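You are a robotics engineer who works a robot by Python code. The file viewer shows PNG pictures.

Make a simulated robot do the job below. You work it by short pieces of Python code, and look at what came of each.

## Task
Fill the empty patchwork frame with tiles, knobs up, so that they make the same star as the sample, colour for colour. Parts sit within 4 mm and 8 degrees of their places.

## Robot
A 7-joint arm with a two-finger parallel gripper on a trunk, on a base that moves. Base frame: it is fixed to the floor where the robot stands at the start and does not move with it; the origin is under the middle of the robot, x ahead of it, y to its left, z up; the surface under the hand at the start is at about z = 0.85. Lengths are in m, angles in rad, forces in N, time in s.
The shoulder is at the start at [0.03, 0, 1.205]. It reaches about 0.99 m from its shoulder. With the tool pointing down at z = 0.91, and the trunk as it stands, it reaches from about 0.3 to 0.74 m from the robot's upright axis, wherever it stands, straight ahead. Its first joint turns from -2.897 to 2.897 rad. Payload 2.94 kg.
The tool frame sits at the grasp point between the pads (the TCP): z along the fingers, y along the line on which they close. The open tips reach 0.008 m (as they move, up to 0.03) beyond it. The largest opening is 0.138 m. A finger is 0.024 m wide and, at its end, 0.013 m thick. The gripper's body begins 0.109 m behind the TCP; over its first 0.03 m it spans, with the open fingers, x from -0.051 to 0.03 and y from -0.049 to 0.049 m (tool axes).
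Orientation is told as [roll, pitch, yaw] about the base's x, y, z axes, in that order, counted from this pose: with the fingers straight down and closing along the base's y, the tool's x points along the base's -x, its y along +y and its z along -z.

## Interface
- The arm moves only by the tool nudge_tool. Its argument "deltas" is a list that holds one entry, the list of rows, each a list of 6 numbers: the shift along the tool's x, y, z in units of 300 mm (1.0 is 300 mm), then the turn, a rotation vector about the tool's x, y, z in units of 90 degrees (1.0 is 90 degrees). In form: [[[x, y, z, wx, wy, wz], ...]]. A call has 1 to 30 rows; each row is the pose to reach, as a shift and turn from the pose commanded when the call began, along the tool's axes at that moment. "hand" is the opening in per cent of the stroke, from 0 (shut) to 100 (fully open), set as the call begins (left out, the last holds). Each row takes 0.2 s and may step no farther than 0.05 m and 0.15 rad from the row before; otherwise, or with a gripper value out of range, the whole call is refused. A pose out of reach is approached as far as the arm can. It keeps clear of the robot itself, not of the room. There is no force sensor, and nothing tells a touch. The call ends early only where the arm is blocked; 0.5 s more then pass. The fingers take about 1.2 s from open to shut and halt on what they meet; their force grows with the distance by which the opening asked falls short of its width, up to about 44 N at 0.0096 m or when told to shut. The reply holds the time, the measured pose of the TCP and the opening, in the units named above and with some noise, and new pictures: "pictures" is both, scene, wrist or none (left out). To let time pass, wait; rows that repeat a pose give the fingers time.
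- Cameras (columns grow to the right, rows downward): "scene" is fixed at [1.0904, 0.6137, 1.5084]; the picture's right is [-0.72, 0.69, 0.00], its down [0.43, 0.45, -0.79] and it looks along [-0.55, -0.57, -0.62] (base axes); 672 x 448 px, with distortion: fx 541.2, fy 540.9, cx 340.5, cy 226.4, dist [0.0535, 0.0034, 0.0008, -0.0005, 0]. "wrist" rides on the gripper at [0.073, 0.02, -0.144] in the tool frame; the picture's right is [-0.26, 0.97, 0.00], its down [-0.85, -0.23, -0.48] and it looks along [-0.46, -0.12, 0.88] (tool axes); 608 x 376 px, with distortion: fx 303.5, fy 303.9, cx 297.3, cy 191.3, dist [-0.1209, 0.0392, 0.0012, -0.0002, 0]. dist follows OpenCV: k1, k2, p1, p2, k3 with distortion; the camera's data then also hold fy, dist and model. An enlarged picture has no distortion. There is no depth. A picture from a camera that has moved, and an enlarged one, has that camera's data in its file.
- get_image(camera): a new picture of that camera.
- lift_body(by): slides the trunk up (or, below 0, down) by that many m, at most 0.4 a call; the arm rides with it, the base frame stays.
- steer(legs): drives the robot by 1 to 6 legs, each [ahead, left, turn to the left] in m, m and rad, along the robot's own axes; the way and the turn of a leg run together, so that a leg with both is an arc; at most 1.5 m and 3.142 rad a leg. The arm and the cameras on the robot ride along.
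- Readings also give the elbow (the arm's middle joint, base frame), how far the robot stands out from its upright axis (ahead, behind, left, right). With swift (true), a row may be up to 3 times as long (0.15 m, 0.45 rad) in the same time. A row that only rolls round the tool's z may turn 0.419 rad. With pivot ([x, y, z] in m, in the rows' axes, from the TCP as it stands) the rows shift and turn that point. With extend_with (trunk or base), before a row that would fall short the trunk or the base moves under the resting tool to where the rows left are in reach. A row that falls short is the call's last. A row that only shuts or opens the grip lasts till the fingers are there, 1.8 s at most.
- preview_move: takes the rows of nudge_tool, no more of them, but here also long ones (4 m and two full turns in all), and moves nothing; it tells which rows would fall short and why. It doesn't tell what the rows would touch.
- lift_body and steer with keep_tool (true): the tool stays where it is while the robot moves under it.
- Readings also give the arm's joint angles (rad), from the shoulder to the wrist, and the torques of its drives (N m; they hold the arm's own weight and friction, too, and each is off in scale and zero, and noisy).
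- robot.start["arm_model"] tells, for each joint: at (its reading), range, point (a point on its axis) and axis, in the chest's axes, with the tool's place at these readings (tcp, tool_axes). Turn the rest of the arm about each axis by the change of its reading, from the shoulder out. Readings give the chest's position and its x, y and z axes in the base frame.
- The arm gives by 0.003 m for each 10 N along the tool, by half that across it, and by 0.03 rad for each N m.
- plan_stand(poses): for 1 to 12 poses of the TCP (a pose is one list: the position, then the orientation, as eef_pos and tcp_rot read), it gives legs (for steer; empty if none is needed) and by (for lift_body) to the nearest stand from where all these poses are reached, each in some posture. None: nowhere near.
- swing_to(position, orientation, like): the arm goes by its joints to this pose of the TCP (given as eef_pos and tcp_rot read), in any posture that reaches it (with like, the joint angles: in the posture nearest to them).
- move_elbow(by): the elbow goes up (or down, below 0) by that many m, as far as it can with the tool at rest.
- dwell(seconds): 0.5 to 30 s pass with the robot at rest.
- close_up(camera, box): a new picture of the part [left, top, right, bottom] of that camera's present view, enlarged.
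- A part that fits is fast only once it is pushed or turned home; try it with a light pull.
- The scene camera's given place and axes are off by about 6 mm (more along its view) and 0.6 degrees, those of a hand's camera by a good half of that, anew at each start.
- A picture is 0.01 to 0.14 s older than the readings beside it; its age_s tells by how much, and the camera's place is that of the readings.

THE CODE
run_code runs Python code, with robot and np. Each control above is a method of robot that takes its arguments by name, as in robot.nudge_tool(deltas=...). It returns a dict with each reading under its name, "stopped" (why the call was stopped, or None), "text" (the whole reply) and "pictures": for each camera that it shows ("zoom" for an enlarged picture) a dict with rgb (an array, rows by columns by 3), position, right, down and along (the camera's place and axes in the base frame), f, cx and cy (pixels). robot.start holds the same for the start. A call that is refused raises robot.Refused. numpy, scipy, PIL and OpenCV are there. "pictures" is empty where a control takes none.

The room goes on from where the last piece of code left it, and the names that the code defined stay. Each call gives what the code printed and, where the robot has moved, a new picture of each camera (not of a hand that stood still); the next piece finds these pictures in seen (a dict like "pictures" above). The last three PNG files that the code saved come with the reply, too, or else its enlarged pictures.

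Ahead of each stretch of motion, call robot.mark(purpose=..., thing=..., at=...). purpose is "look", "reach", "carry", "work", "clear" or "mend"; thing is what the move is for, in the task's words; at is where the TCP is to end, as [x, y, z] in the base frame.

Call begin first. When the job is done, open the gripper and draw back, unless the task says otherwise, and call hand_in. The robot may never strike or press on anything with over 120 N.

Request:
begin()

```text
The code runs in /workdir/runs/start0.
t: 0.0
eef_pos: [0.4645, 0.0582, 1.1318]
tcp_rot: [-0.002, 0.001, 0.0]
opening: 0.1381
joint angles: [-0.218, 0.237, -0.098, 1.85, 0.026, 1.054, 0.11]
joint torques: [0.18, -9.43, -0.82, -6.02, -0.07, -0.01, -0.1]
elbow: [0.1452, 0.0217, 1.5466]
trunk travel left (down, up): [-0.425, 0.029]
robot x, y, heading: [0.0021, 0.0022, -0.002]
stands out: [0.516, 0.283, 0.283, 0.283]
chest position: [-0.0001, 0.0014, 1.2051]
chest axes: [[1.0, 0.0, 0.0], [0.0, 1.0, 0.0], [0.0, 0.0, 1.0]]
at 0 s; pictures: scene, wrist
```

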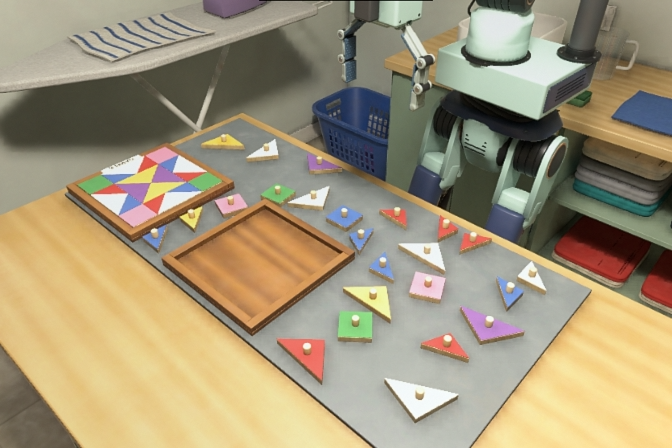

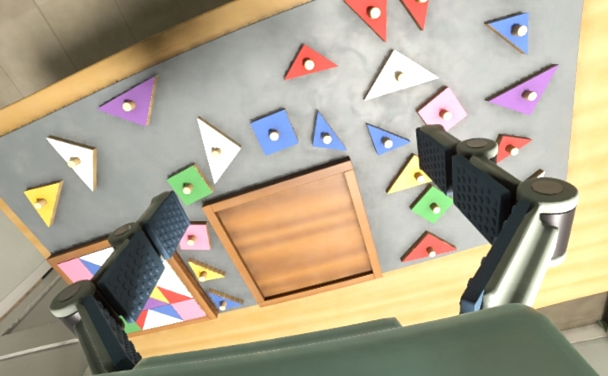

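```python
import pickle, os
print(robot.start.keys())
print(robot.start['text'])
print(robot.start['arm_model'])
for k,p in robot.start['pictures'].items():
    print(k,{a:b for a,b in p.items() if a!='rgb'})
z1=robot.close_up(camera='scene',box=[60,130,240,250])
print({a:b for a,b in z1['pictures']['zoom'].items() if a!='rgb'}, z1['pictures']['zoom']['rgb'].shape)
z2=robot.close_up(camera='scene',box=[150,190,370,337])
```

```text
dict_keys(['stopped', 'text', 't', 'eef_pos', 'tcp_rot', 'opening', 'joint angles', 'joint torques', 'elbow', 'trunk travel left (down, up)', 'robot x, y, heading', 'stands out', 'chest position', 'chest axes', 'pictures', 'arm_model'])
t: 0.0
eef_pos: [0.4645, 0.0582, 1.1318]
tcp_rot: [-0.002, 0.001, 0.0]
opening: 0.1381
joint angles: [-0.218, 0.237, -0.098, 1.85, 0.026, 1.054, 0.11]
joint torques: [0.18, -9.43, -0.82, -6.02, -0.07, -0.01, -0.1]
elbow: [0.1452, 0.0217, 1.5466]
trunk travel left (down, up): [-0.425, 0.029]
robot x, y, heading: [0.0021, 0.0022, -0.002]
stands out: [0.516, 0.283, 0.283, 0.283]
chest position: [-0.0001, 0.0014, 1.2051]
chest axes: [[1.0, 0.0, 0.0], [0.0, 1.0, 0.0], [0.0, 0.0, 1.0]]
{'at': [-0.21817, 0.23771, -0.09739, 1.85057, 0.02653, 1.05435, 0.1103], 'range': [[-2.86234, 2.86234], [-1.46608, 2.05949], [-2.56563, 2.56563], [0.03491, 2.56563], [-2.86234, 2.86234], [-2.00713, 2.00713], [-3.00197, 3.00197]], 'point': [[0.03, 0.0, -0.14], [0.03, 0.0, 0.0], [0.0548, 0.0055, 0.105], [0.1458, 0.0223, 0.3419], [0.2593, 0.0358, 0.3163], [0.465, 0.0586, 0.1988], [0.465, 0.0586, 0.1288]], 'axis': [[0.0, 0.0, -1.0], [-0.2164, 0.9763, 0.0], [0.2299, 0.051, 0.9719], [-0.1231, 0.9921, -0.0229], [0.8644, 0.0959, -0.4936], [-0.1101, 0.9939, 0.0002], [0.0001, 0.0002, -1.0]], 'slides': [False, False, False, False, False, False,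 False], 'tcp': [0.4651, 0.0586, -0.0732], 'tool_axes': [[-1.0, -0.0001, -0.0001], [-0.0001, 1.0, 0.0002], [0.0001, 0.0002, -1.0]]}
scene {'position': array([1.0904, 0.6137, 1.5084]), 'right': array([-0.7197,  0.6943,  0.    ]), 'down': array([ 0.4297,  0.4455, -0.7854]), 'along': array([-0.5453, -0.5653, -0.619 ]), 'f': 541.2, 'cx': 340.5, 'cy': 226.4, 'fy': 540.9, 'dist': array([ 0.0535,  0.0034,  0.0008, -0.0005,  0.    ]), 'model': 'radial', 'age_s': 0.072}
wrist {'position': array([0.3918, 0.0782, 1.2747]), 'right': array([ 2.615e-01,  9.652e-01, -3.000e-04]), 'down': array([ 0.8492, -0.23  ,  0.4753]), 'along': array([ 0.4586, -0.1245, -0.8799]), 'f': 303.5, 'cx': 297.3, 'cy': 191.3, 'fy': 303.9, 'dist': array([-0.1209,  0.0392,  0.0012, -0.0002,  0.    ]), 'model': 'radial', 'age_s': 0.021}
{'position': array([1.0904, 0.6137, 1.5084]), 'right': array([-0.7197,  0.6943,  0.    ]), 'down': array([ 0.4297,  0.4455, -0.7854]), 'along': array([-0.5453, -0.5653, -0.619 ]), 'f': 2025.4, 'cx': 1040.5, 'cy': 359.7, 'age_s': 0.072} (448, 672, 3)
at 0 s; pictures: 002_zoom.png, 003_zoom.png
```

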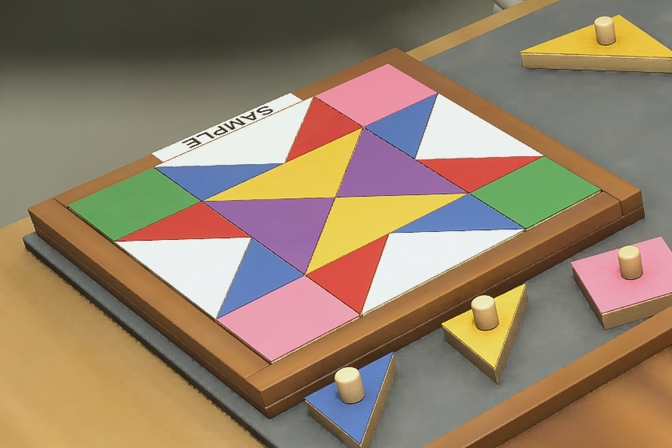

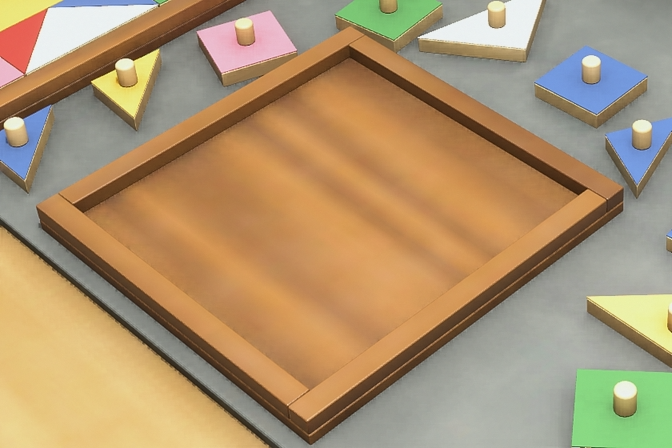

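```python
import cv2
from PIL import Image
def save(name,img): Image.fromarray(np.ascontiguousarray(img)).save(name)
def proj(cam,P):
    P=np.asarray(P,float); d=P-cam['position']
    x=d@cam['right']; y=d@cam['down']; z=d@cam['along']
    x=x/z;y=y/z
    if cam.get('dist') is not None:
        k1,k2,p1,p2,k3=cam['dist']; r2=x*x+y*y; s=1+k1*r2+k2*r2*r2+k3*r2**3
        x,y=x*s+2*p1*x*y+p2*(r2+2*x*x), y*s+p1*(r2+2*y*y)+2*p2*x*y
    return np.stack([cam['f']*x+cam['cx'],cam.get('fy',cam['f'])*y+cam['cy']],-1)
def ray(cam,uv):
    uv=np.asarray(uv,float); sh=uv.shape[:-1]; uv=uv.reshape(-1,2)
    K=np.array([[cam['f'],0,cam['cx']],[0,cam.get('fy',cam['f']),cam['cy']],[0,0,1]])
    d=cam.get('dist'); d=np.zeros(5) if d is None else np.array(d,float)
    n=cv2.undistortPointsIter(uv.reshape(-1,1,2),K,d,None,None,(3,50,1e-9)).reshape(-1,2)
    r=n[:,:1]*cam['right']+n[:,1:]*cam['down']+cam['along']
    return r.reshape(sh+(3,))
def back(cam,uv,z):
    r=ray(cam,uv); t=(z-cam['position'][2])/r[...,2]
    return cam['position']+r*t[...,None]
Z=[]
for top in range(100,440,60):
    for left in range(50,600,90):
        b=[left,top,left+114,top+76]
        if b[2]>672: continue
        if b[3]>448: b[1]-=b[3]-448; b[3]=448
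        # only if shows the mat
        c=back(robot.start['pictures']['scene'],np.array([[left+57,top+38]]),0.85)[0]
        if not(0.2<c[0]<0.82 and -0.55<c[1]<0.52): continue
        Z.append(robot.close_up(camera='scene',box=b)['pictures']['zoom'])
print(len(Z))
def ortho(cams,z,x0,x1,y0,y1,res):
    # image: up = +x , right = -y
    xs=np.arange(x1,x0,-res); ys=np.arange(y1,y0,-res)
    X,Y=np.meshgrid(xs,ys,indexing='ij'); P=np.stack([X,Y,np.full_like(X,z)],-1)
    acc=np.zeros(X.shape+(3,)); W=np.zeros(X.shape)
    for c in cams:
        uv=proj(c,P).astype(np.float32); h,w=c['rgb'].shape[:2]
        wt=np.clip(np.minimum(np.minimum(uv[...,0],w-1-uv[...,0]),np.minimum(uv[...,1],h-1-uv[...,1])),0,30)
        wt=wt*(((P-c['position'])@c['along'])>0.02)
        im=cv2.remap(c['rgb'],uv[...,0],uv[...,1],cv2.INTER_LINEAR)
        acc+=im*wt[...,None]; W+=wt
    return (acc/np.maximum(W,1e-6)[...,None]).astype(np.uint8)
o=ortho(Z,0.86,0.22,0.80,-0.52,0.48,0.0007)
save('top.png',o); print(o.shape)
```

```text
22
(829, 1429, 3)
at 0 s; pictures: top.png
```

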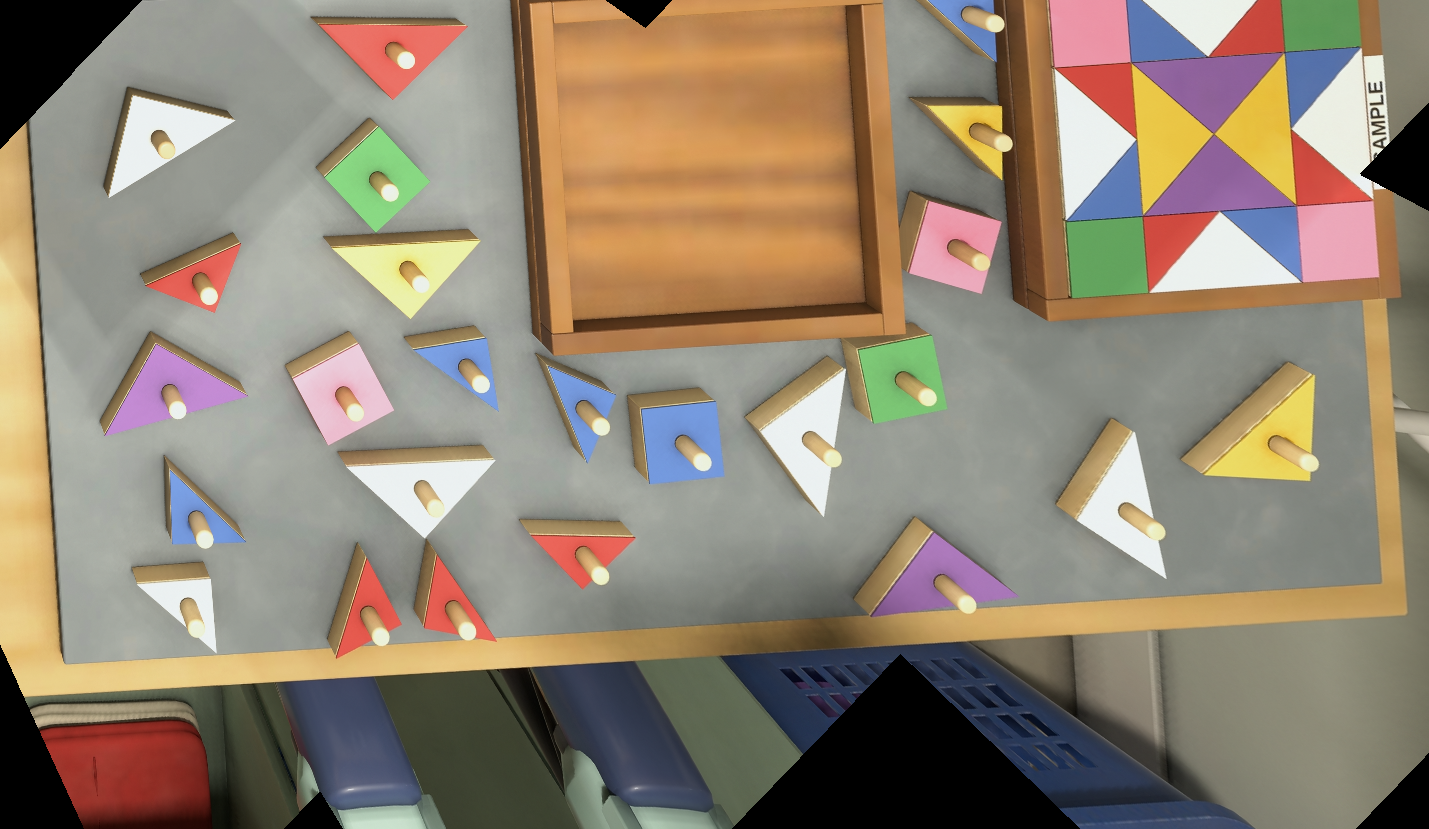

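```python
Wz=[]
for top in range(0,330,60):
    for left in range(0,520,95):
        b=[left,top,left+122,top+76]
        if b[2]>608: b[0]-=b[2]-608; b[2]=608
        if b[3]>376: b[1]-=b[3]-376; b[3]=376
        Wz.append(robot.close_up(camera='wrist',box=b)['pictures']['zoom'])
print(len(Wz), Wz[0]['rgb'].shape, Wz[0]['f'])
o=ortho(Wz,0.86,0.28,0.88,-0.52,0.48,0.0007)
save('topw.png',o)
o=ortho(Z,0.86,0.28,0.88,-0.52,0.48,0.0007)
save('tops.png',o)
```

```text
36 (378, 608, 3) 1279.8
at 0 s; pictures: topw.png, tops.png
```

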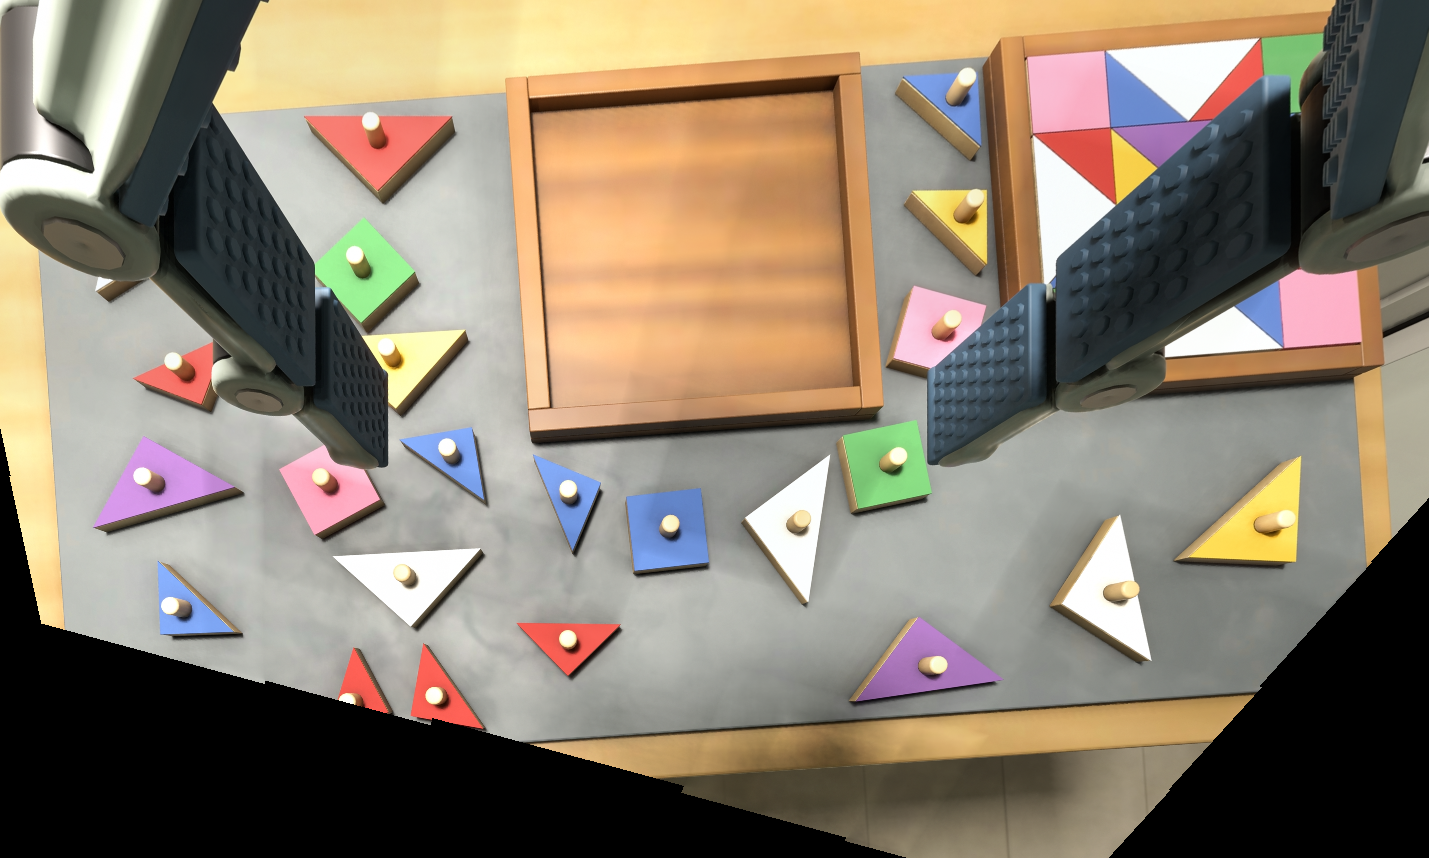

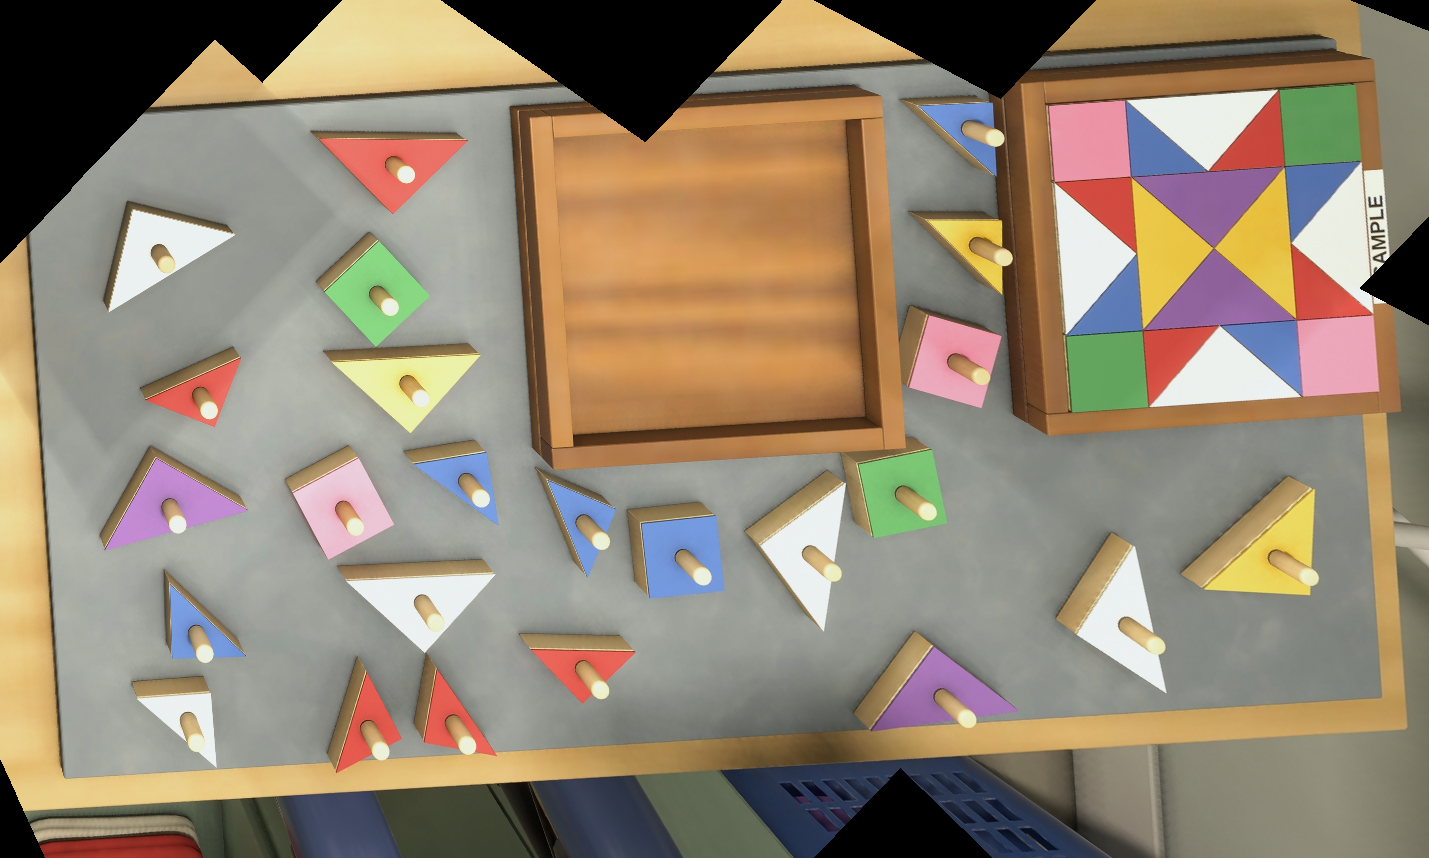

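```python
import time
a=robot.close_up(camera='scene',box=[325,275,421,345])['pictures']['zoom']
b=robot.close_up(camera='wrist',box=[240,95,350,165])['pictures']['zoom']
c=robot.close_up(camera='scene',box=[320,0,640,260])['pictures']['zoom']
print(a['f'],b['f'],a['rgb'].shape,b['rgb'].shape)
```

```text
3478.1 1601.0 (448, 672, 3) (378, 608, 3)
at 0 s; pictures: 062_zoom.png, 063_zoom.png, 064_zoom.png
```

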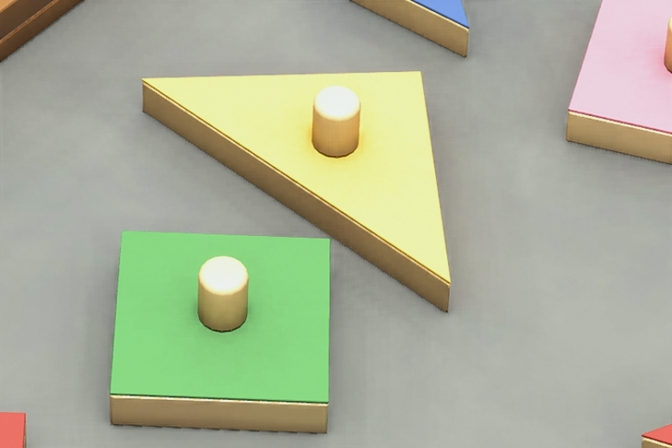

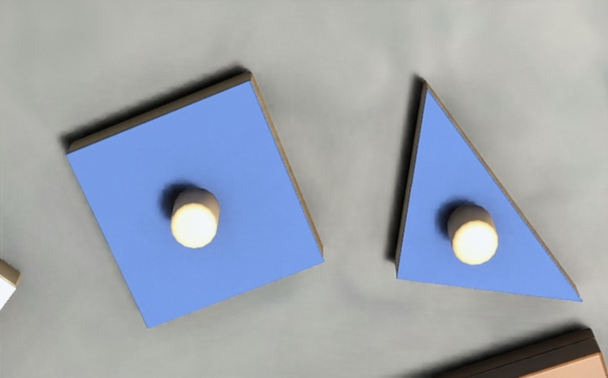

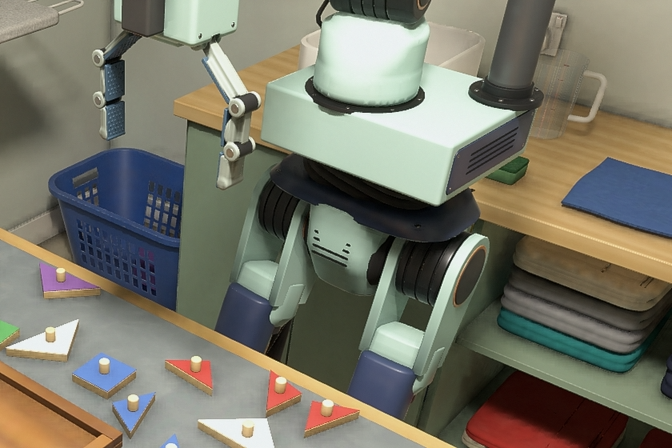

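```python
P=np.array([w['position'] for w in Wz]); print(P.mean(0),P.std(0)); A=np.array([w['along'] for w in Wz]); print(A.mean(0),A.std(0))
print([ (w['age_s']) for w in Wz[:5]])
r=robot.get_image(camera='wrist'); print(r.keys()); print(r['text'])
for i in range(4):
    r=robot.get_image(camera='wrist'); print(r.get('eef_pos'),r.get('tcp_rot'),r['pictures']['wrist']['position'],r['pictures']['wrist']['along'],r.get('t'))
poses=[[0.80,-0.20,0.90,0,0,0],[0.78,-0.09,0.90,0,0,0],[0.77,0.08,0.9,0,0,0],[0.39,0.16,0.9,0,0,0],[0.40,-0.17,0.9,0,0,0],[0.43,0.08,0.9,0,0,0],[0.71,0.37,0.9,0,0,0],[0.49,-0.41,0.9,0,0,0]]
r=robot.plan_stand(poses=poses); print(r)
```

```text
[0.3918 0.0782 1.2747] [0.00000000e+00 2.77555756e-17 4.44089210e-16]
[ 0.4586 -0.1245 -0.8799] [1.66533454e-16 1.38777878e-17 5.55111512e-16]
[0.021, 0.021, 0.021, 0.021, 0.021]
dict_keys(['stopped', 'text', 'taken', 'pictures'])
taken
None None [0.3918 0.0782 1.2747] [ 0.4586 -0.1245 -0.8799] None
None None [0.3918 0.0782 1.2747] [ 0.4586 -0.1245 -0.8799] None
None None [0.3918 0.0782 1.2747] [ 0.4586 -0.1245 -0.8799] None
None None [0.3918 0.0782 1.2747] [ 0.4586 -0.1245 -0.8799] None
{'stopped': None, 'text': 'legs: None\nby: None', 'legs': None, 'by': None, 'pictures': {}}
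at 0 s; pictures: scene, wrist
```

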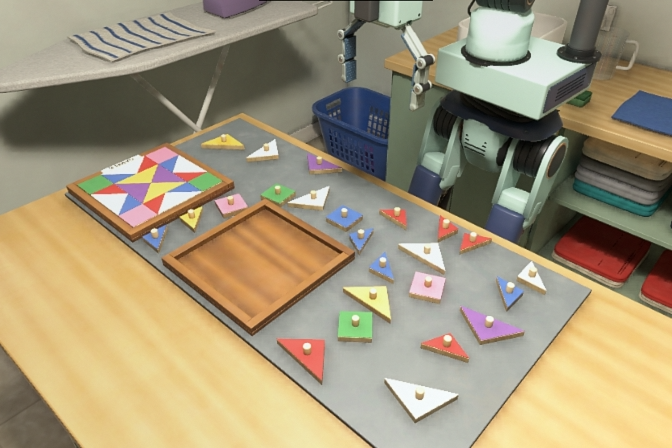

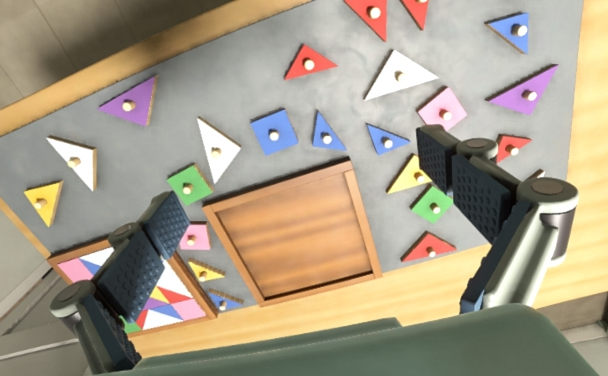

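```python
from scipy.spatial.transform import Rotation as Rot
from scipy.optimize import least_squares
from scipy.ndimage import map_coordinates
raw={ # right-angle corner first for triangles
'xR':('B',[(393,212),(319,137),(467,140)]),
'W1':('B',[(134,207),(235,235),(109,311)]),
'G1':('Q',[(377,240),(429,296),(376,346),(324,291)]),
'Y1':('B',[(411,433),(331,361),(480,354)]),
'R1':('S',[(214,427),(146,399),(241,357)]),
'P1':('B',[(156,459),(248,510),(105,550)]),
'K1':('Q',[(292,491),(357,457),(394,524),(329,559)]),
'B1':('S',[(486,451),(412,463),(499,525)]),
'B2':('S',[(615,510),(546,479),(587,577)]),
'xB':('Q',[(641,522),(716,515),(724,590),(650,598)]),
'W2':('B',[(760,544),(845,484),(823,630)]),
'G2':('Q',[(859,463),(932,449),(947,523),(874,537)]),
'K2':('Q',[(928,315),(1001,336),(981,408),(908,386)]),
'xY':('S',[(1002,219),(928,219),(1002,294)]),
'B3':('S',[(993,102),(919,103),(996,176)]),
'W3':('B',[(425,653),(346,580),(495,574)]),
'B4':('S',[(172,658),(171,582),(246,656)]),
'xW':('S',[(211,692),(138,696),(217,767)]),
'R2':('S',[(401,738),(366,671),(336,772)]),
'R3':('S',[(425,739),(436,667),(497,755)]),
'R4':('S',[(582,703),(531,648),(635,651)]),
'P2':('B',[(932,645),(1017,710),(872,731)]),
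'W4':('B',[(1077,633),(1135,547),(1166,693)]),
'Y2':('B',[(1310,595),(1314,489),(1205,588)])}
def px2w(p): p=np.array(p,float); return np.stack([0.88-p[...,1]*0.0007,0.48-p[...,0]*0.0007],-1)
DIM={'Q':0.0525,'S':0.052,'B':0.074}
def shape(kind,L=None):
    L=DIM[kind] if L is None else L
    if kind=='Q': return np.array([[1,1],[-1,1],[-1,-1],[1,-1]])*L/2
    h=L/np.sqrt(2)  # apex along +x, centroid at origin, ccw
    return np.array([[2*h/3,0],[-h/3,h],[-h/3,-h]])
def R2(a): return np.array([[np.cos(a),-np.sin(a)],[np.sin(a),np.cos(a)]])
def poly(kind,pose,L=None): return shape(kind,L)@R2(pose[2]).T+np.array(pose[:2])
KIND={k:v[0] for k,v in raw.items()}
T0={}
for k,(kind,pts) in raw.items():
    w=px2w(pts); c=w.mean(0); d=w[0]-c; a=np.arctan2(d[1],d[0])-(np.pi/4 if kind=='Q' else 0)
    T0[k]=np.array([c[0],c[1],a])
def edge_pts(cam,V,z,rng=0.002,n=14,margin=0.1,mincon=25,ref=None):
    """V ccw polygon in plane z; returns list of (edge idx, uv) measured going from the inside out"""
    out=[]; img=cam['rgb'].astype(np.float32); h,w=img.shape[:2]
    s=np.linspace(-rng,rng,81)
    for i in range(len(V)):
        a,b=V[i],V[(i+1)%len(V)]; t=(b-a)/np.linalg.norm(b-a); nn=np.array([t[1],-t[0]])
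        for f in np.linspace(margin,1-margin,n):
            p=a+(b-a)*f
            off=np.array([-0.0004,0,0.0004])
            Pp=p[None,None]+s[:,None,None]*nn+off[None,:,None]*t
            P3=np.concatenate([Pp,np.full(Pp.shape[:2]+(1,),z)],-1)
            if ((P3-cam['position'])@cam['along']).min()<0.02: continue
            uv=proj(cam,P3)
            if uv[...,0].min()<1 or uv[...,1].min()<1 or uv[...,0].max()>w-2 or uv[...,1].max()>h-2: continue
            prof=np.stack([map_coordinates(img[...,c],[uv[...,1],uv[...,0]],order=1).mean(1) for c in range(3)],-1)
            inner=np.median(prof[:10],0)
            if ref is not None and not ref(inner): continue
            d=np.linalg.norm(prof-inner,axis=1)
            idx=np.nonzero(d>mincon)[0]
            if len(idx)==0 or idx[0]<10: continue
            j=idx[0]
            pl=np.linalg.norm(uv[-1,1]-uv[0,1])/80 # px per step
            k=int(np.ceil(3.0/pl))
            pk=d[j:j+k+1].max()
            jj=np.nonzero(d>pk/2)[0][0]
            if jj<8: continue
            fr=(pk/2-d[jj-1])/(d[jj]-d[jj-1])
            out.append((i,uv[jj-1,1]+fr*(uv[jj,1]-uv[jj-1,1])))
    return out
def colref(name):
    c=name[1] if name[0]=='x' else name[0]
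    def f(p):
        r,g,b=p
        if c=='R': return r>g+50 and r>b+50 and g<b+45
        if c=='B': return b>r+45 and b>90
        if c=='G': return g>r+25 and g>b+25
        if c=='Y': return r>b+50 and g>b+45 and g>140
        if c=='P': return b>g+25 and r>g+15
        if c=='K': return r>g+12 and b>g and r>170
        if c=='W': return min(p)>185 and max(p)-min(p)<28
    return f
def line_res(V,idx,XY):
    a=V[idx]; b=V[(idx+1)%len(V)]; t=b-a; t/=np.linalg.norm(t,axis=1)[:,None]
    return (XY[:,0]-a[:,0])*t[:,1]-(XY[:,1]-a[:,1])*t[:,0]
def fit_tile(cams,name,pose,z,rngs=(0.004,0.002,0.0012),freeL=False,L0=None):
    kind=KIND[name]; pose=np.array(pose,float); L=DIM[kind] if L0 is None else L0
    for rng in rngs:
        V=poly(kind,pose,L); obs=[]
        for ci,c in enumerate(cams):
            obs+=[(ci,i,uv) for i,uv in edge_pts(c,V,z,rng,ref=colref(name),margin=0.12 if rng<0.003 else 0.22)]
        if len(obs)<8: return None
        idx=np.array([o[1] for o in obs]); XY=np.array([back(cams[o[0]],o[2],z)[:2] for o in obs])
        def res(p): return line_res(poly(kind,p[:3],p[3] if freeL else L),idx,XY)*1000
        s=least_squares(res,np.r_[pose,L],loss='cauchy',f_scale=0.2,x_scale=[1e-3,1e-3,0.03,1e-3])
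        pose=s.x[:3]
        if freeL: L=s.x[3]
    r=res(s.x); good=np.abs(r)<0.4
    return dict(pose=pose,L=L,obs=[o for o,g in zip(obs,good) if g],rms=np.sqrt(np.mean(r[good]**2)),cnt=np.bincount(idx[good],minlength=len(V)),n=len(obs))
def vis_cams(cams,pose,z,m=150):
    out=[]
    for c in cams:
        uv=proj(c,np.r_[pose[:2],z]); h,w=c['rgb'].shape[:2]
        if -m<uv[0]<w+m and -m<uv[1]<h+m: out.append(c)
    return out
FS={}
for k in T0:
    cs=vis_cams(Z,T0[k],0.86); f=fit_tile(cs,k,T0[k],0.86,freeL=True); f['cams']=cs; FS[k]=f
    print(k,np.round(f['pose'],4),round(f['L']*1000,2),round(f['rms'],3),f['cnt'],f['n'])
```

```text
xR [0.7651 0.2049 3.1321] 73.77 0.036 [14 20 41] 75
W1 [0.7037 0.369  0.5486] 74.06 0.026 [36 38 30] 104
G1 [ 0.6745  0.2161 -0.8191] 52.37 0.102 [15 14 14 28] 71
Y1 [ 0.6119  0.1948 -3.0893] 74.11 0.037 [28 17 18] 63
R1 [ 0.6038  0.3399 -2.7244] 51.95 0.024 [25 32 24] 81
P1 [0.5257 0.3615 0.272 ] 73.85 0.031 [22 17 14] 53
K1 [0.5241 0.2399 0.4905] 52.53 0.091 [27 23 40 38] 128
B1 [ 0.5437  0.1538 -0.624 ] 51.8 0.03 [14 14 14] 42
B2 [ 0.5145  0.0714 -1.183 ] 51.74 0.032 [14 18 18] 50
xB [0.4903 0.0022 0.1067] 52.55 0.058 [22 14 28 44] 108
W2 [ 0.493  -0.0867  1.421 ] 75.1 0.08 [28 13 14] 55
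G2 [ 0.5346 -0.1518  0.2016] 52.58 0.059 [14 14 14 14] 56
K2 [ 0.6272 -0.1885 -0.2752] 52.63 0.089 [24 28 15 14] 81
xY [ 0.7087 -0.2039 -0.7855] 52.03 0.041 [24 18  9] 51
B3 [ 0.7904 -0.1984 -0.7356] 51.8 0.033 [14 26 27] 67
W3 [ 0.4585  0.1847 -3.0954] 74.54 0.051 [24 22 14] 60
B4 [0.437  0.3429 2.3856] 51.76 0.034 [32 39 35] 106
xW [ 0.3765  0.3487 -0.7112] 52.41 0.037 [26 15 20] 62
R2 [ 0.3706  0.2224 -1.8699] 52.07 0.042 [15 14 13] 42
R3 [0.3744 0.1632 2.1759] 51.94 0.061 [16 25 25] 66
R4 [0.4124 0.072  3.1217] 52.11 0.044 [10 18 18] 46
P2 [ 0.3927 -0.1787  0.1399] 74.52 0.091 [38 25 22] 85
W4 [ 0.4433 -0.3078  1.7809] 75.13 0.112 [14 14 17] 45
Y2 [ 0.49   -0.4129 -2.4074] 74.78 0.095 [11 18 26] 56
at 0 s; pictures: none, as the robot has not moved
```

```python
DIM={'Q':0.0524,'S':0.0518,'B':0.0740}
wraw={'xR':[(381,193),(305,117),(452,117)],'R4':[(570,675),(517,623),(621,626)],'B2':[(600,483),(534,455),(574,552)],'B1':[(471,428),(401,439),(486,502)],
'xB':[(626,496),(701,488),(709,563),(634,572)],'W2':[(746,517),(829,455),(808,602)],'G2':[(844,435),(917,421),(930,493),(857,508)],'K2':[(914,286),(986,305),(966,378),(894,358)],
'xY':[(987,190),(912,191),(987,264)],'B3':[(977,72),(903,76),(981,148)],'W3':[(414,626),(333,556),(481,548)],'B4':[(160,634),(158,562),(236,633)],'P1':[(144,437),(238,488),(93,528)],
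'K1':[(279,469),(346,436),(381,502),(316,535)],'P2':[(918,617),(1002,680),(857,701)],'W4':[(1060,604),(1120,515),(1151,659)],'Y2':[(1296,561),(1301,456),(1192,560)],'R3':[(411,716),(424,644),(484,730)],'G1':[(364,218),(415,270),(362,322),(311,270)]}
FW={}
for k,pts in wraw.items():
    w=px2w(pts); p=np.r_[w.mean(0),FS[k]['pose'][2]]
    cs=vis_cams(Wz,p,0.86); f=fit_tile(cs,k,p,0.86,freeL=True)
    if f is None: print(k,None); continue
    f['cams']=cs; FW[k]=f
    print(k,np.round(f['pose'],4),np.round(f['pose']-FS[k]['pose'],4),round(f['L']*1000,2),round(f['rms'],3),f['cnt'],f['n'])
```

```text
xR [0.7816 0.2161 3.1407] [0.0165 0.0113 0.0086] 73.83 0.122 [28 21 19] 72
R4 [0.4316 0.0825 3.128 ] [0.0193 0.0104 0.0063] 51.79 0.033 [44 35 22] 101
B2 [ 0.5332  0.0823 -1.1785] [0.0188 0.0108 0.0044] 51.69 0.027 [14 21 22] 57
B1 [ 0.5614  0.1643 -0.6165] [0.0177 0.0104 0.0075] 51.62 0.037 [27 39 18] 84
xB [0.5097 0.0131 0.1133] [0.0194 0.0109 0.0066] 52.27 0.028 [43 16 19 19] 97
W2 [ 0.5128 -0.0758  1.4228] [0.0198 0.0109 0.0018] 74.48 0.097 [34 34 14] 82
G2 [ 0.5553 -0.1409  0.2069] [0.0206 0.011  0.0053] 52.5 0.104 [40 14 23 31] 109
K2 [ 0.648  -0.1775 -0.2695] [0.0209 0.0109 0.0057] 52.59 0.109 [38 14  7 50] 111
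xY [ 0.7297 -0.193  -0.7792] [0.0211 0.0109 0.0062] 52.22 0.041 [20 26 28] 76
B3 [ 0.8116 -0.1875 -0.7299] [0.0211 0.0109 0.0057] 51.98 0.071 [22 22 43] 87
W3 [ 0.4764  0.1948 -3.0877] [0.0179 0.0101 0.0076] 73.85 0.023 [33 21 30] 84
B4 [0.454  0.3517 2.3918] [0.017  0.0088 0.0062] 51.38 0.021 [20 20 14] 54
P1 [0.5417 0.3704 0.2797] [0.016  0.0089 0.0078] 73.2 0.028 [17 20 19] 56
K1 [0.5412 0.2497 0.4962] [0.0171 0.0098 0.0057] 52.17 0.03 [14 14 10 19] 59
P2 [ 0.4141 -0.1679  0.1457] [0.0214 0.0108 0.0058] 74.31 0.077 [15 20 30] 65
W4 [ 0.4653 -0.2975  1.784 ] [0.0219 0.0103 0.0031] 74.92 0.122 [14 15 19] 48
Y2 [ 0.5129 -0.4032 -2.4036] [0.0229 0.0097 0.0038] 74.59 0.072 [15 18 28] 61
R3 [0.3931 0.1731 2.1817] [0.0188 0.0098 0.0059] 51.7 0.026 [ 3 17 28] 48
G1 [ 0.6912  0.2266 -0.8132] [0.0166 0.0105 0.0059] 52.18 0.067 [14 16 20 14] 70
at 0 s; pictures: none, as the robot has not moved
```

```python
def camR(c):
    M=np.stack([c['right'],c['down'],c['along']],1); U,_,Vt=np.linalg.svd(M); return U@Vt
def with_pose(c,p,Rm):
    d=dict(c); d['position']=p; d['right'],d['down'],d['along']=Rm.T; return d
def corr(c,d6,n6=None):
    Rm=camR(c); p=c['position']+Rm@d6[:3]; R_=Rm@Rot.from_rotvec(d6[3:]).as_matrix()
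    if n6 is not None:
        p=p+n6[:3]; R_=Rot.from_rotvec(n6[3:]).as_matrix()@R_
    return with_pose(c,p,R_)
def to_obs(cam,pose,z,r=0.03):
    pts=np.array([[pose[0],pose[1],z],[pose[0]+r*np.cos(pose[2]),pose[1]+r*np.sin(pose[2]),z]])
    d=(pts-cam['position'])@camR(cam); return d/d[:,2:]
def from_obs(p,Rm,o,z):
    r=o@Rm.T; X=p+r*((z-p[2])/r[:,2])[:,None]; d=X[1]-X[0]
    return np.array([X[0,0],X[0,1],np.arctan2(d[1],d[0])])
def wrap(a): return (a+np.pi)%(2*np.pi)-np.pi
VIEWS=[dict(type='s',cam=Z[0],obs={k:to_obs(Z[0],f['pose'],0.86) for k,f in FS.items()}),
       dict(type='w',cam=Wz[0],obs={k:to_obs(Wz[0],f['pose'],0.86) for k,f in FW.items()})]
names=list(FS)
def BA(VIEWS,verbose=True):
    nw=sum(v['type']=='w' for v in VIEWS)
    x0=np.r_[np.zeros(12),0.865,np.zeros(6*nw),np.concatenate([FS[k]['pose'] for k in names])]
    def unpack(x): return x[:6],x[6:12],x[12],x[13:13+6*nw].reshape(-1,6),dict(zip(names,x[13+6*nw:].reshape(-1,3)))
    def res(x):
        ds,dw,z,N,T=unpack(x); out=[ds[:3]/np.array([.004,.004,.008]),ds[3:]/0.007,dw[:3]/0.0025,dw[3:]/0.004,(N[:,:3]/0.0005).ravel(),(N[:,3:]/0.0015).ravel(),[(z-0.865)/0.02]]
        j=0
        for v in VIEWS:
            if v['type']=='s': c=corr(v['cam'],ds)
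            else: c=corr(v['cam'],dw,N[j]); j+=1
            Rm=camR(c)
            for k,o in v['obs'].items():
                e=from_obs(c['position'],Rm,o,z)-T[k]; e[2]=wrap(e[2])
                sg=0.00025 if k[0] in 'WY' or k in('xW','xY') else 0.00012
                out.append(e/np.array([sg,sg,0.003]))
        return np.concatenate(out)
    s=least_squares(res,x0,loss='soft_l1',f_scale=2.0,x_scale=1e-3)
    C=np.linalg.inv(s.jac.T@s.jac); sd=np.sqrt(np.diag(C))
    ds,dw,z,N,T=unpack(s.x)
    if verbose:
        print('cost',s.cost,len(s.fun)); print('ds',np.round(ds,4),np.round(sd[:6],4)); print('dw',np.round(dw,4),np.round(sd[6:12],4)); print('z',z,sd[12]); print('N',np.round(N,4)); print('tile sd',sd[-3:])
    return ds,dw,z,N,T
ds,dw,zt,N,T=BA(VIEWS)
for k in T: print(k,np.round(T[k],4))
Zc=[corr(c,ds) for c in Z]; Wc=[corr(c,dw,N[0]) for c in Wz]
save('a.png',ortho(Zc,zt+0.004,0.55,0.86,-0.16,0.15,0.0003)); save('b.png',ortho(Wc,zt+0.004,0.55,0.86,-0.16,0.15,0.0003))
```

```text
cost 11.185169502744024 148
ds [ 0.0014  0.0018  0.0025 -0.0034 -0.0035 -0.0005] [0.0031 0.003  0.0065 0.0003 0.0026 0.0021]
dw [-0.0005  0.0006 -0.0004  0.0023  0.0024  0.0043] [0.0024 0.0024 0.0023 0.0015 0.0021 0.003 ]
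z 0.8690586014726845 0.0037370149378151032
N [[ 0.     -0.      0.      0.0006  0.0002 -0.0003]]
tile sd [0.00308552 0.00484029 0.00396701]
xR [0.7739 0.2137 3.1351]
W1 [0.7133 0.3741 0.5516]
G1 [ 0.6855  0.2245 -0.8187]
Y1 [ 0.6244  0.2037 -3.0886]
R1 [ 0.6159  0.3456 -2.7217]
P1 [0.5397 0.3666 0.2757]
K1 [0.5386 0.2477 0.4933]
B1 [ 0.558   0.1636 -0.6223]
B2 [ 0.53    0.0833 -1.1817]
xB [0.5067 0.0156 0.1086]
W2 [ 0.5095 -0.0711  1.4217]
G2 [ 0.5505 -0.1347  0.2025]
K2 [ 0.6408 -0.1706 -0.274 ]
xY [ 0.7203 -0.1858 -0.7837]
B3 [ 0.8001 -0.1805 -0.7343]
W3 [ 0.4749  0.1938 -3.0928]
B4 [0.4534 0.3483 2.3865]
xW [ 0.3945  0.3539 -0.7102]
R2 [ 0.3892  0.2305 -1.8648]
R3 [0.3931 0.1728 2.1778]
R4 [0.4305 0.0838 3.1233]
P2 [ 0.4125 -0.1607  0.141 ]
W4 [ 0.4621 -0.2867  1.7828]
Y2 [ 0.508  -0.3892 -2.4077]
at 0 s; pictures: a.png, b.png
```

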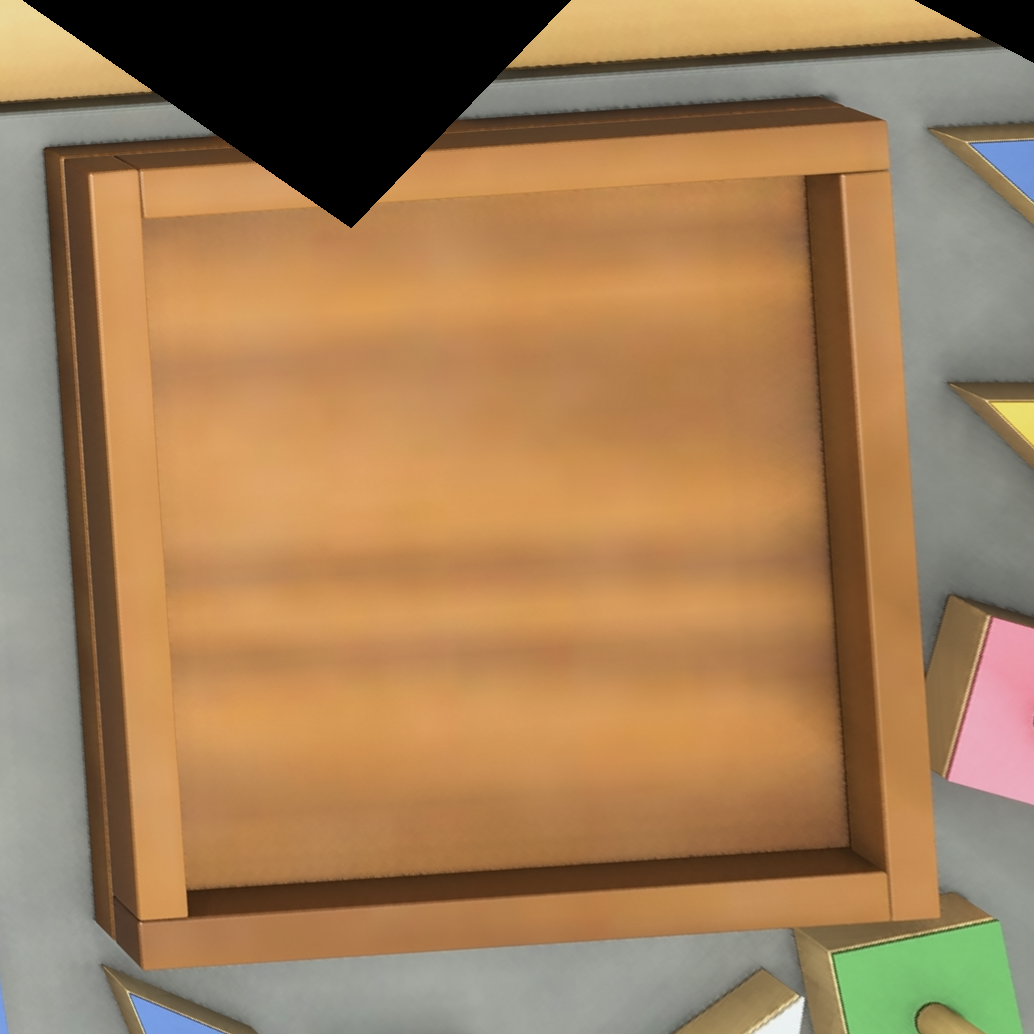

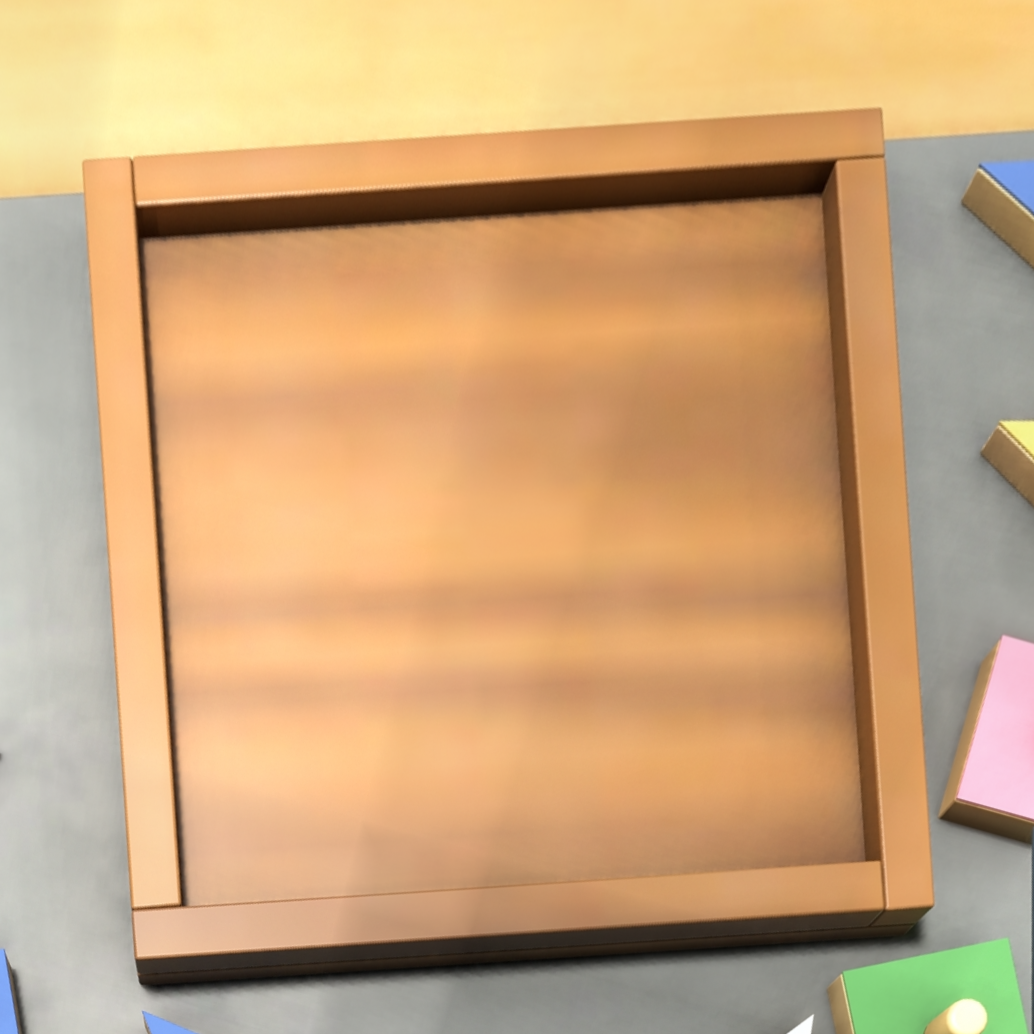

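```python
use=[k for k in T if k[0]!='x']
def ps(P):
    r=robot.plan_stand(poses=[[float(v) for v in p] for p in P]); return r['legs'],r['by']
zz=0.905
far=[[0.800,-0.1805,zz,0,0,0],[0.7133,0.3741,zz,0,0,0],[0.782,-0.078,zz,0,0,0],[0.772,0.08,zz,0,0,0]]
near=[[*T[k][:2],zz,0,0,0] for k in ['R4','R3','P2','R2','Y2','B4']]
print('far',ps(far)); 
for p in far: print(p,ps([p]))
print('near',ps(near)); print('all',ps(far+near))
for p in near: print(p,ps(far+[p]))
a=robot.close_up(camera='scene',box=[390,90,600,260])['pictures']['zoom']
b=robot.close_up(camera='wrist',box=[0,0,300,150])['pictures']['zoom']
```

```text
far (None, None)
[0.8, -0.1805, 0.905, 0, 0, 0] (None, None)
[0.7133, 0.3741, 0.905, 0, 0, 0] ([[0.675, 0.975, 0.0]], 0.0)
[0.782, -0.078, 0.905, 0, 0, 0] (None, None)
[0.772, 0.08, 0.905, 0, 0, 0] (None, None)
near ([], 0.0)
all (None, None)
[np.float64(0.4305315473511077), np.float64(0.0838053349022512), 0.905, 0, 0, 0] (None, None)
[np.float64(0.39312009208234866), np.float64(0.1727716462876253), 0.905, 0, 0, 0] (None, None)
[np.float64(0.4125151967820697), np.float64(-0.16067404276794098), 0.905, 0, 0, 0] (None, None)
[np.float64(0.38918734710725505), np.float64(0.23054599424405195), 0.905, 0, 0, 0] (None, None)
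[np.float64(0.5080265855834132), np.float64(-0.389197701556103), 0.905, 0, 0, 0] (None, None)
[np.float64(0.4534023521960737), np.float64(0.3483182004433302), 0.905, 0, 0, 0] (None, None)
at 0 s; pictures: scene, wrist, 085_zoom.png, 086_zoom.png
```

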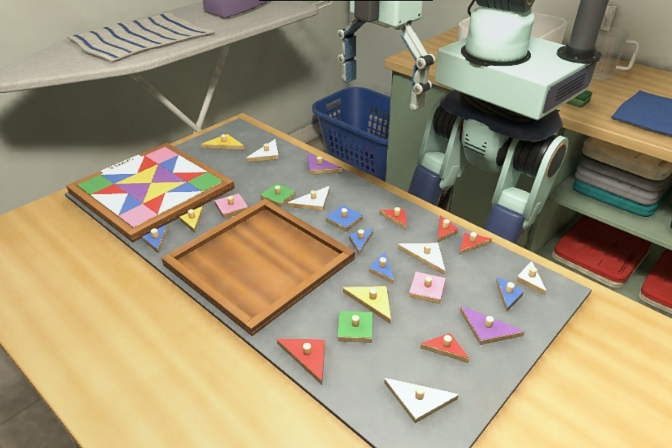

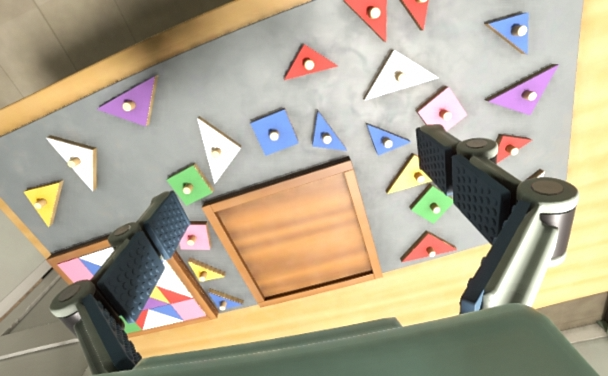

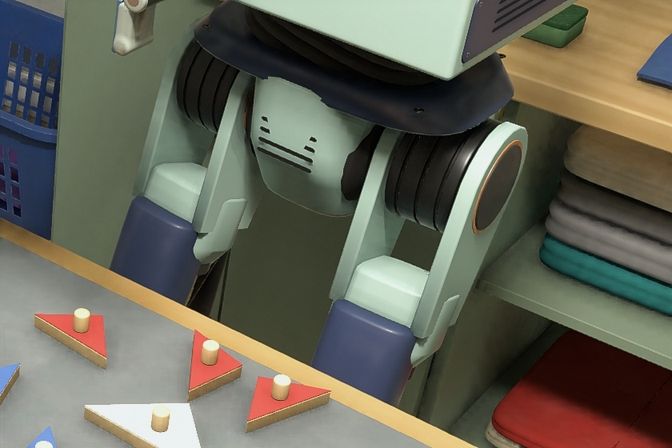

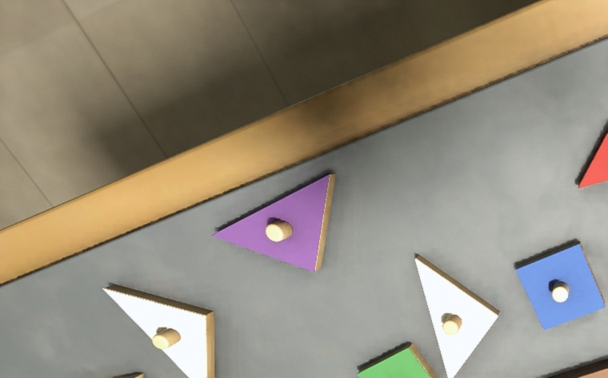

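```python
for y in [0.3,0.0,-0.18]:
    for x in [0.70,0.72,0.73,0.74,0.75,0.76,0.77,0.78]:
        print(x,y,ps([[x,y,zz,0,0,0]]))
# table edge
for c,uv in [(corr(robot.start['pictures']['scene'],ds),[[350,171],[420,205],[500,243],[600,288],[660,317]])]:
    print(back(c,np.array(uv,float),zt-0.014))
o=ortho(Zc,zt-0.014,0.28,0.48,-0.52,0.48,0.0007); o2=ortho(Wc,zt-0.014,0.28,0.48,-0.52,0.48,0.0007); save('a.png',np.vstack([o,o2]))
```

```text
0.7 0.3 ([[0.0, 0.225, 0.0]], 0.0)
0.72 0.3 (None, None)
0.73 0.3 (None, None)
0.74 0.3 (None, None)
0.75 0.3 (None, None)
0.76 0.3 (None, None)
0.77 0.3 (None, None)
0.78 0.3 (None, None)
0.7 0.0 ([], 0.0)
0.72 0.0 (None, None)
0.73 0.0 (None, None)
0.74 0.0 (None, None)
0.75 0.0 (None, None)
0.76 0.0 (None, None)
0.77 0.0 (None, None)
0.78 0.0 (None, None)
0.7 -0.18 ([[0.075, -0.375, 0.0]], 0.0)
0.72 -0.18 ([[0.075, -0.375, 0.0]], 0.0)
0.73 -0.18 ([[0.075, -0.375, 0.0]], 0.0)
0.74 -0.18 ([[0.075, -0.375, 0.0]], 0.0)
0.75 -0.18 ([[0.075, -0.375, 0.0]], 0.0)
0.76 -0.18 (None, None)
0.77 -0.18 (None, None)
0.78 -0.18 (None, None)
[[ 0.37042206 -0.10641014  0.8550586 ]
 [ 0.35773488  0.08327307  0.8550586 ]
 [ 0.3439018   0.26232346  0.8550586 ]
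 [ 0.32464016  0.44189736  0.8550586 ]
 [ 0.31937925  0.5345443   0.8550586 ]]
at 0 s; pictures: scene, wrist, a.png
```

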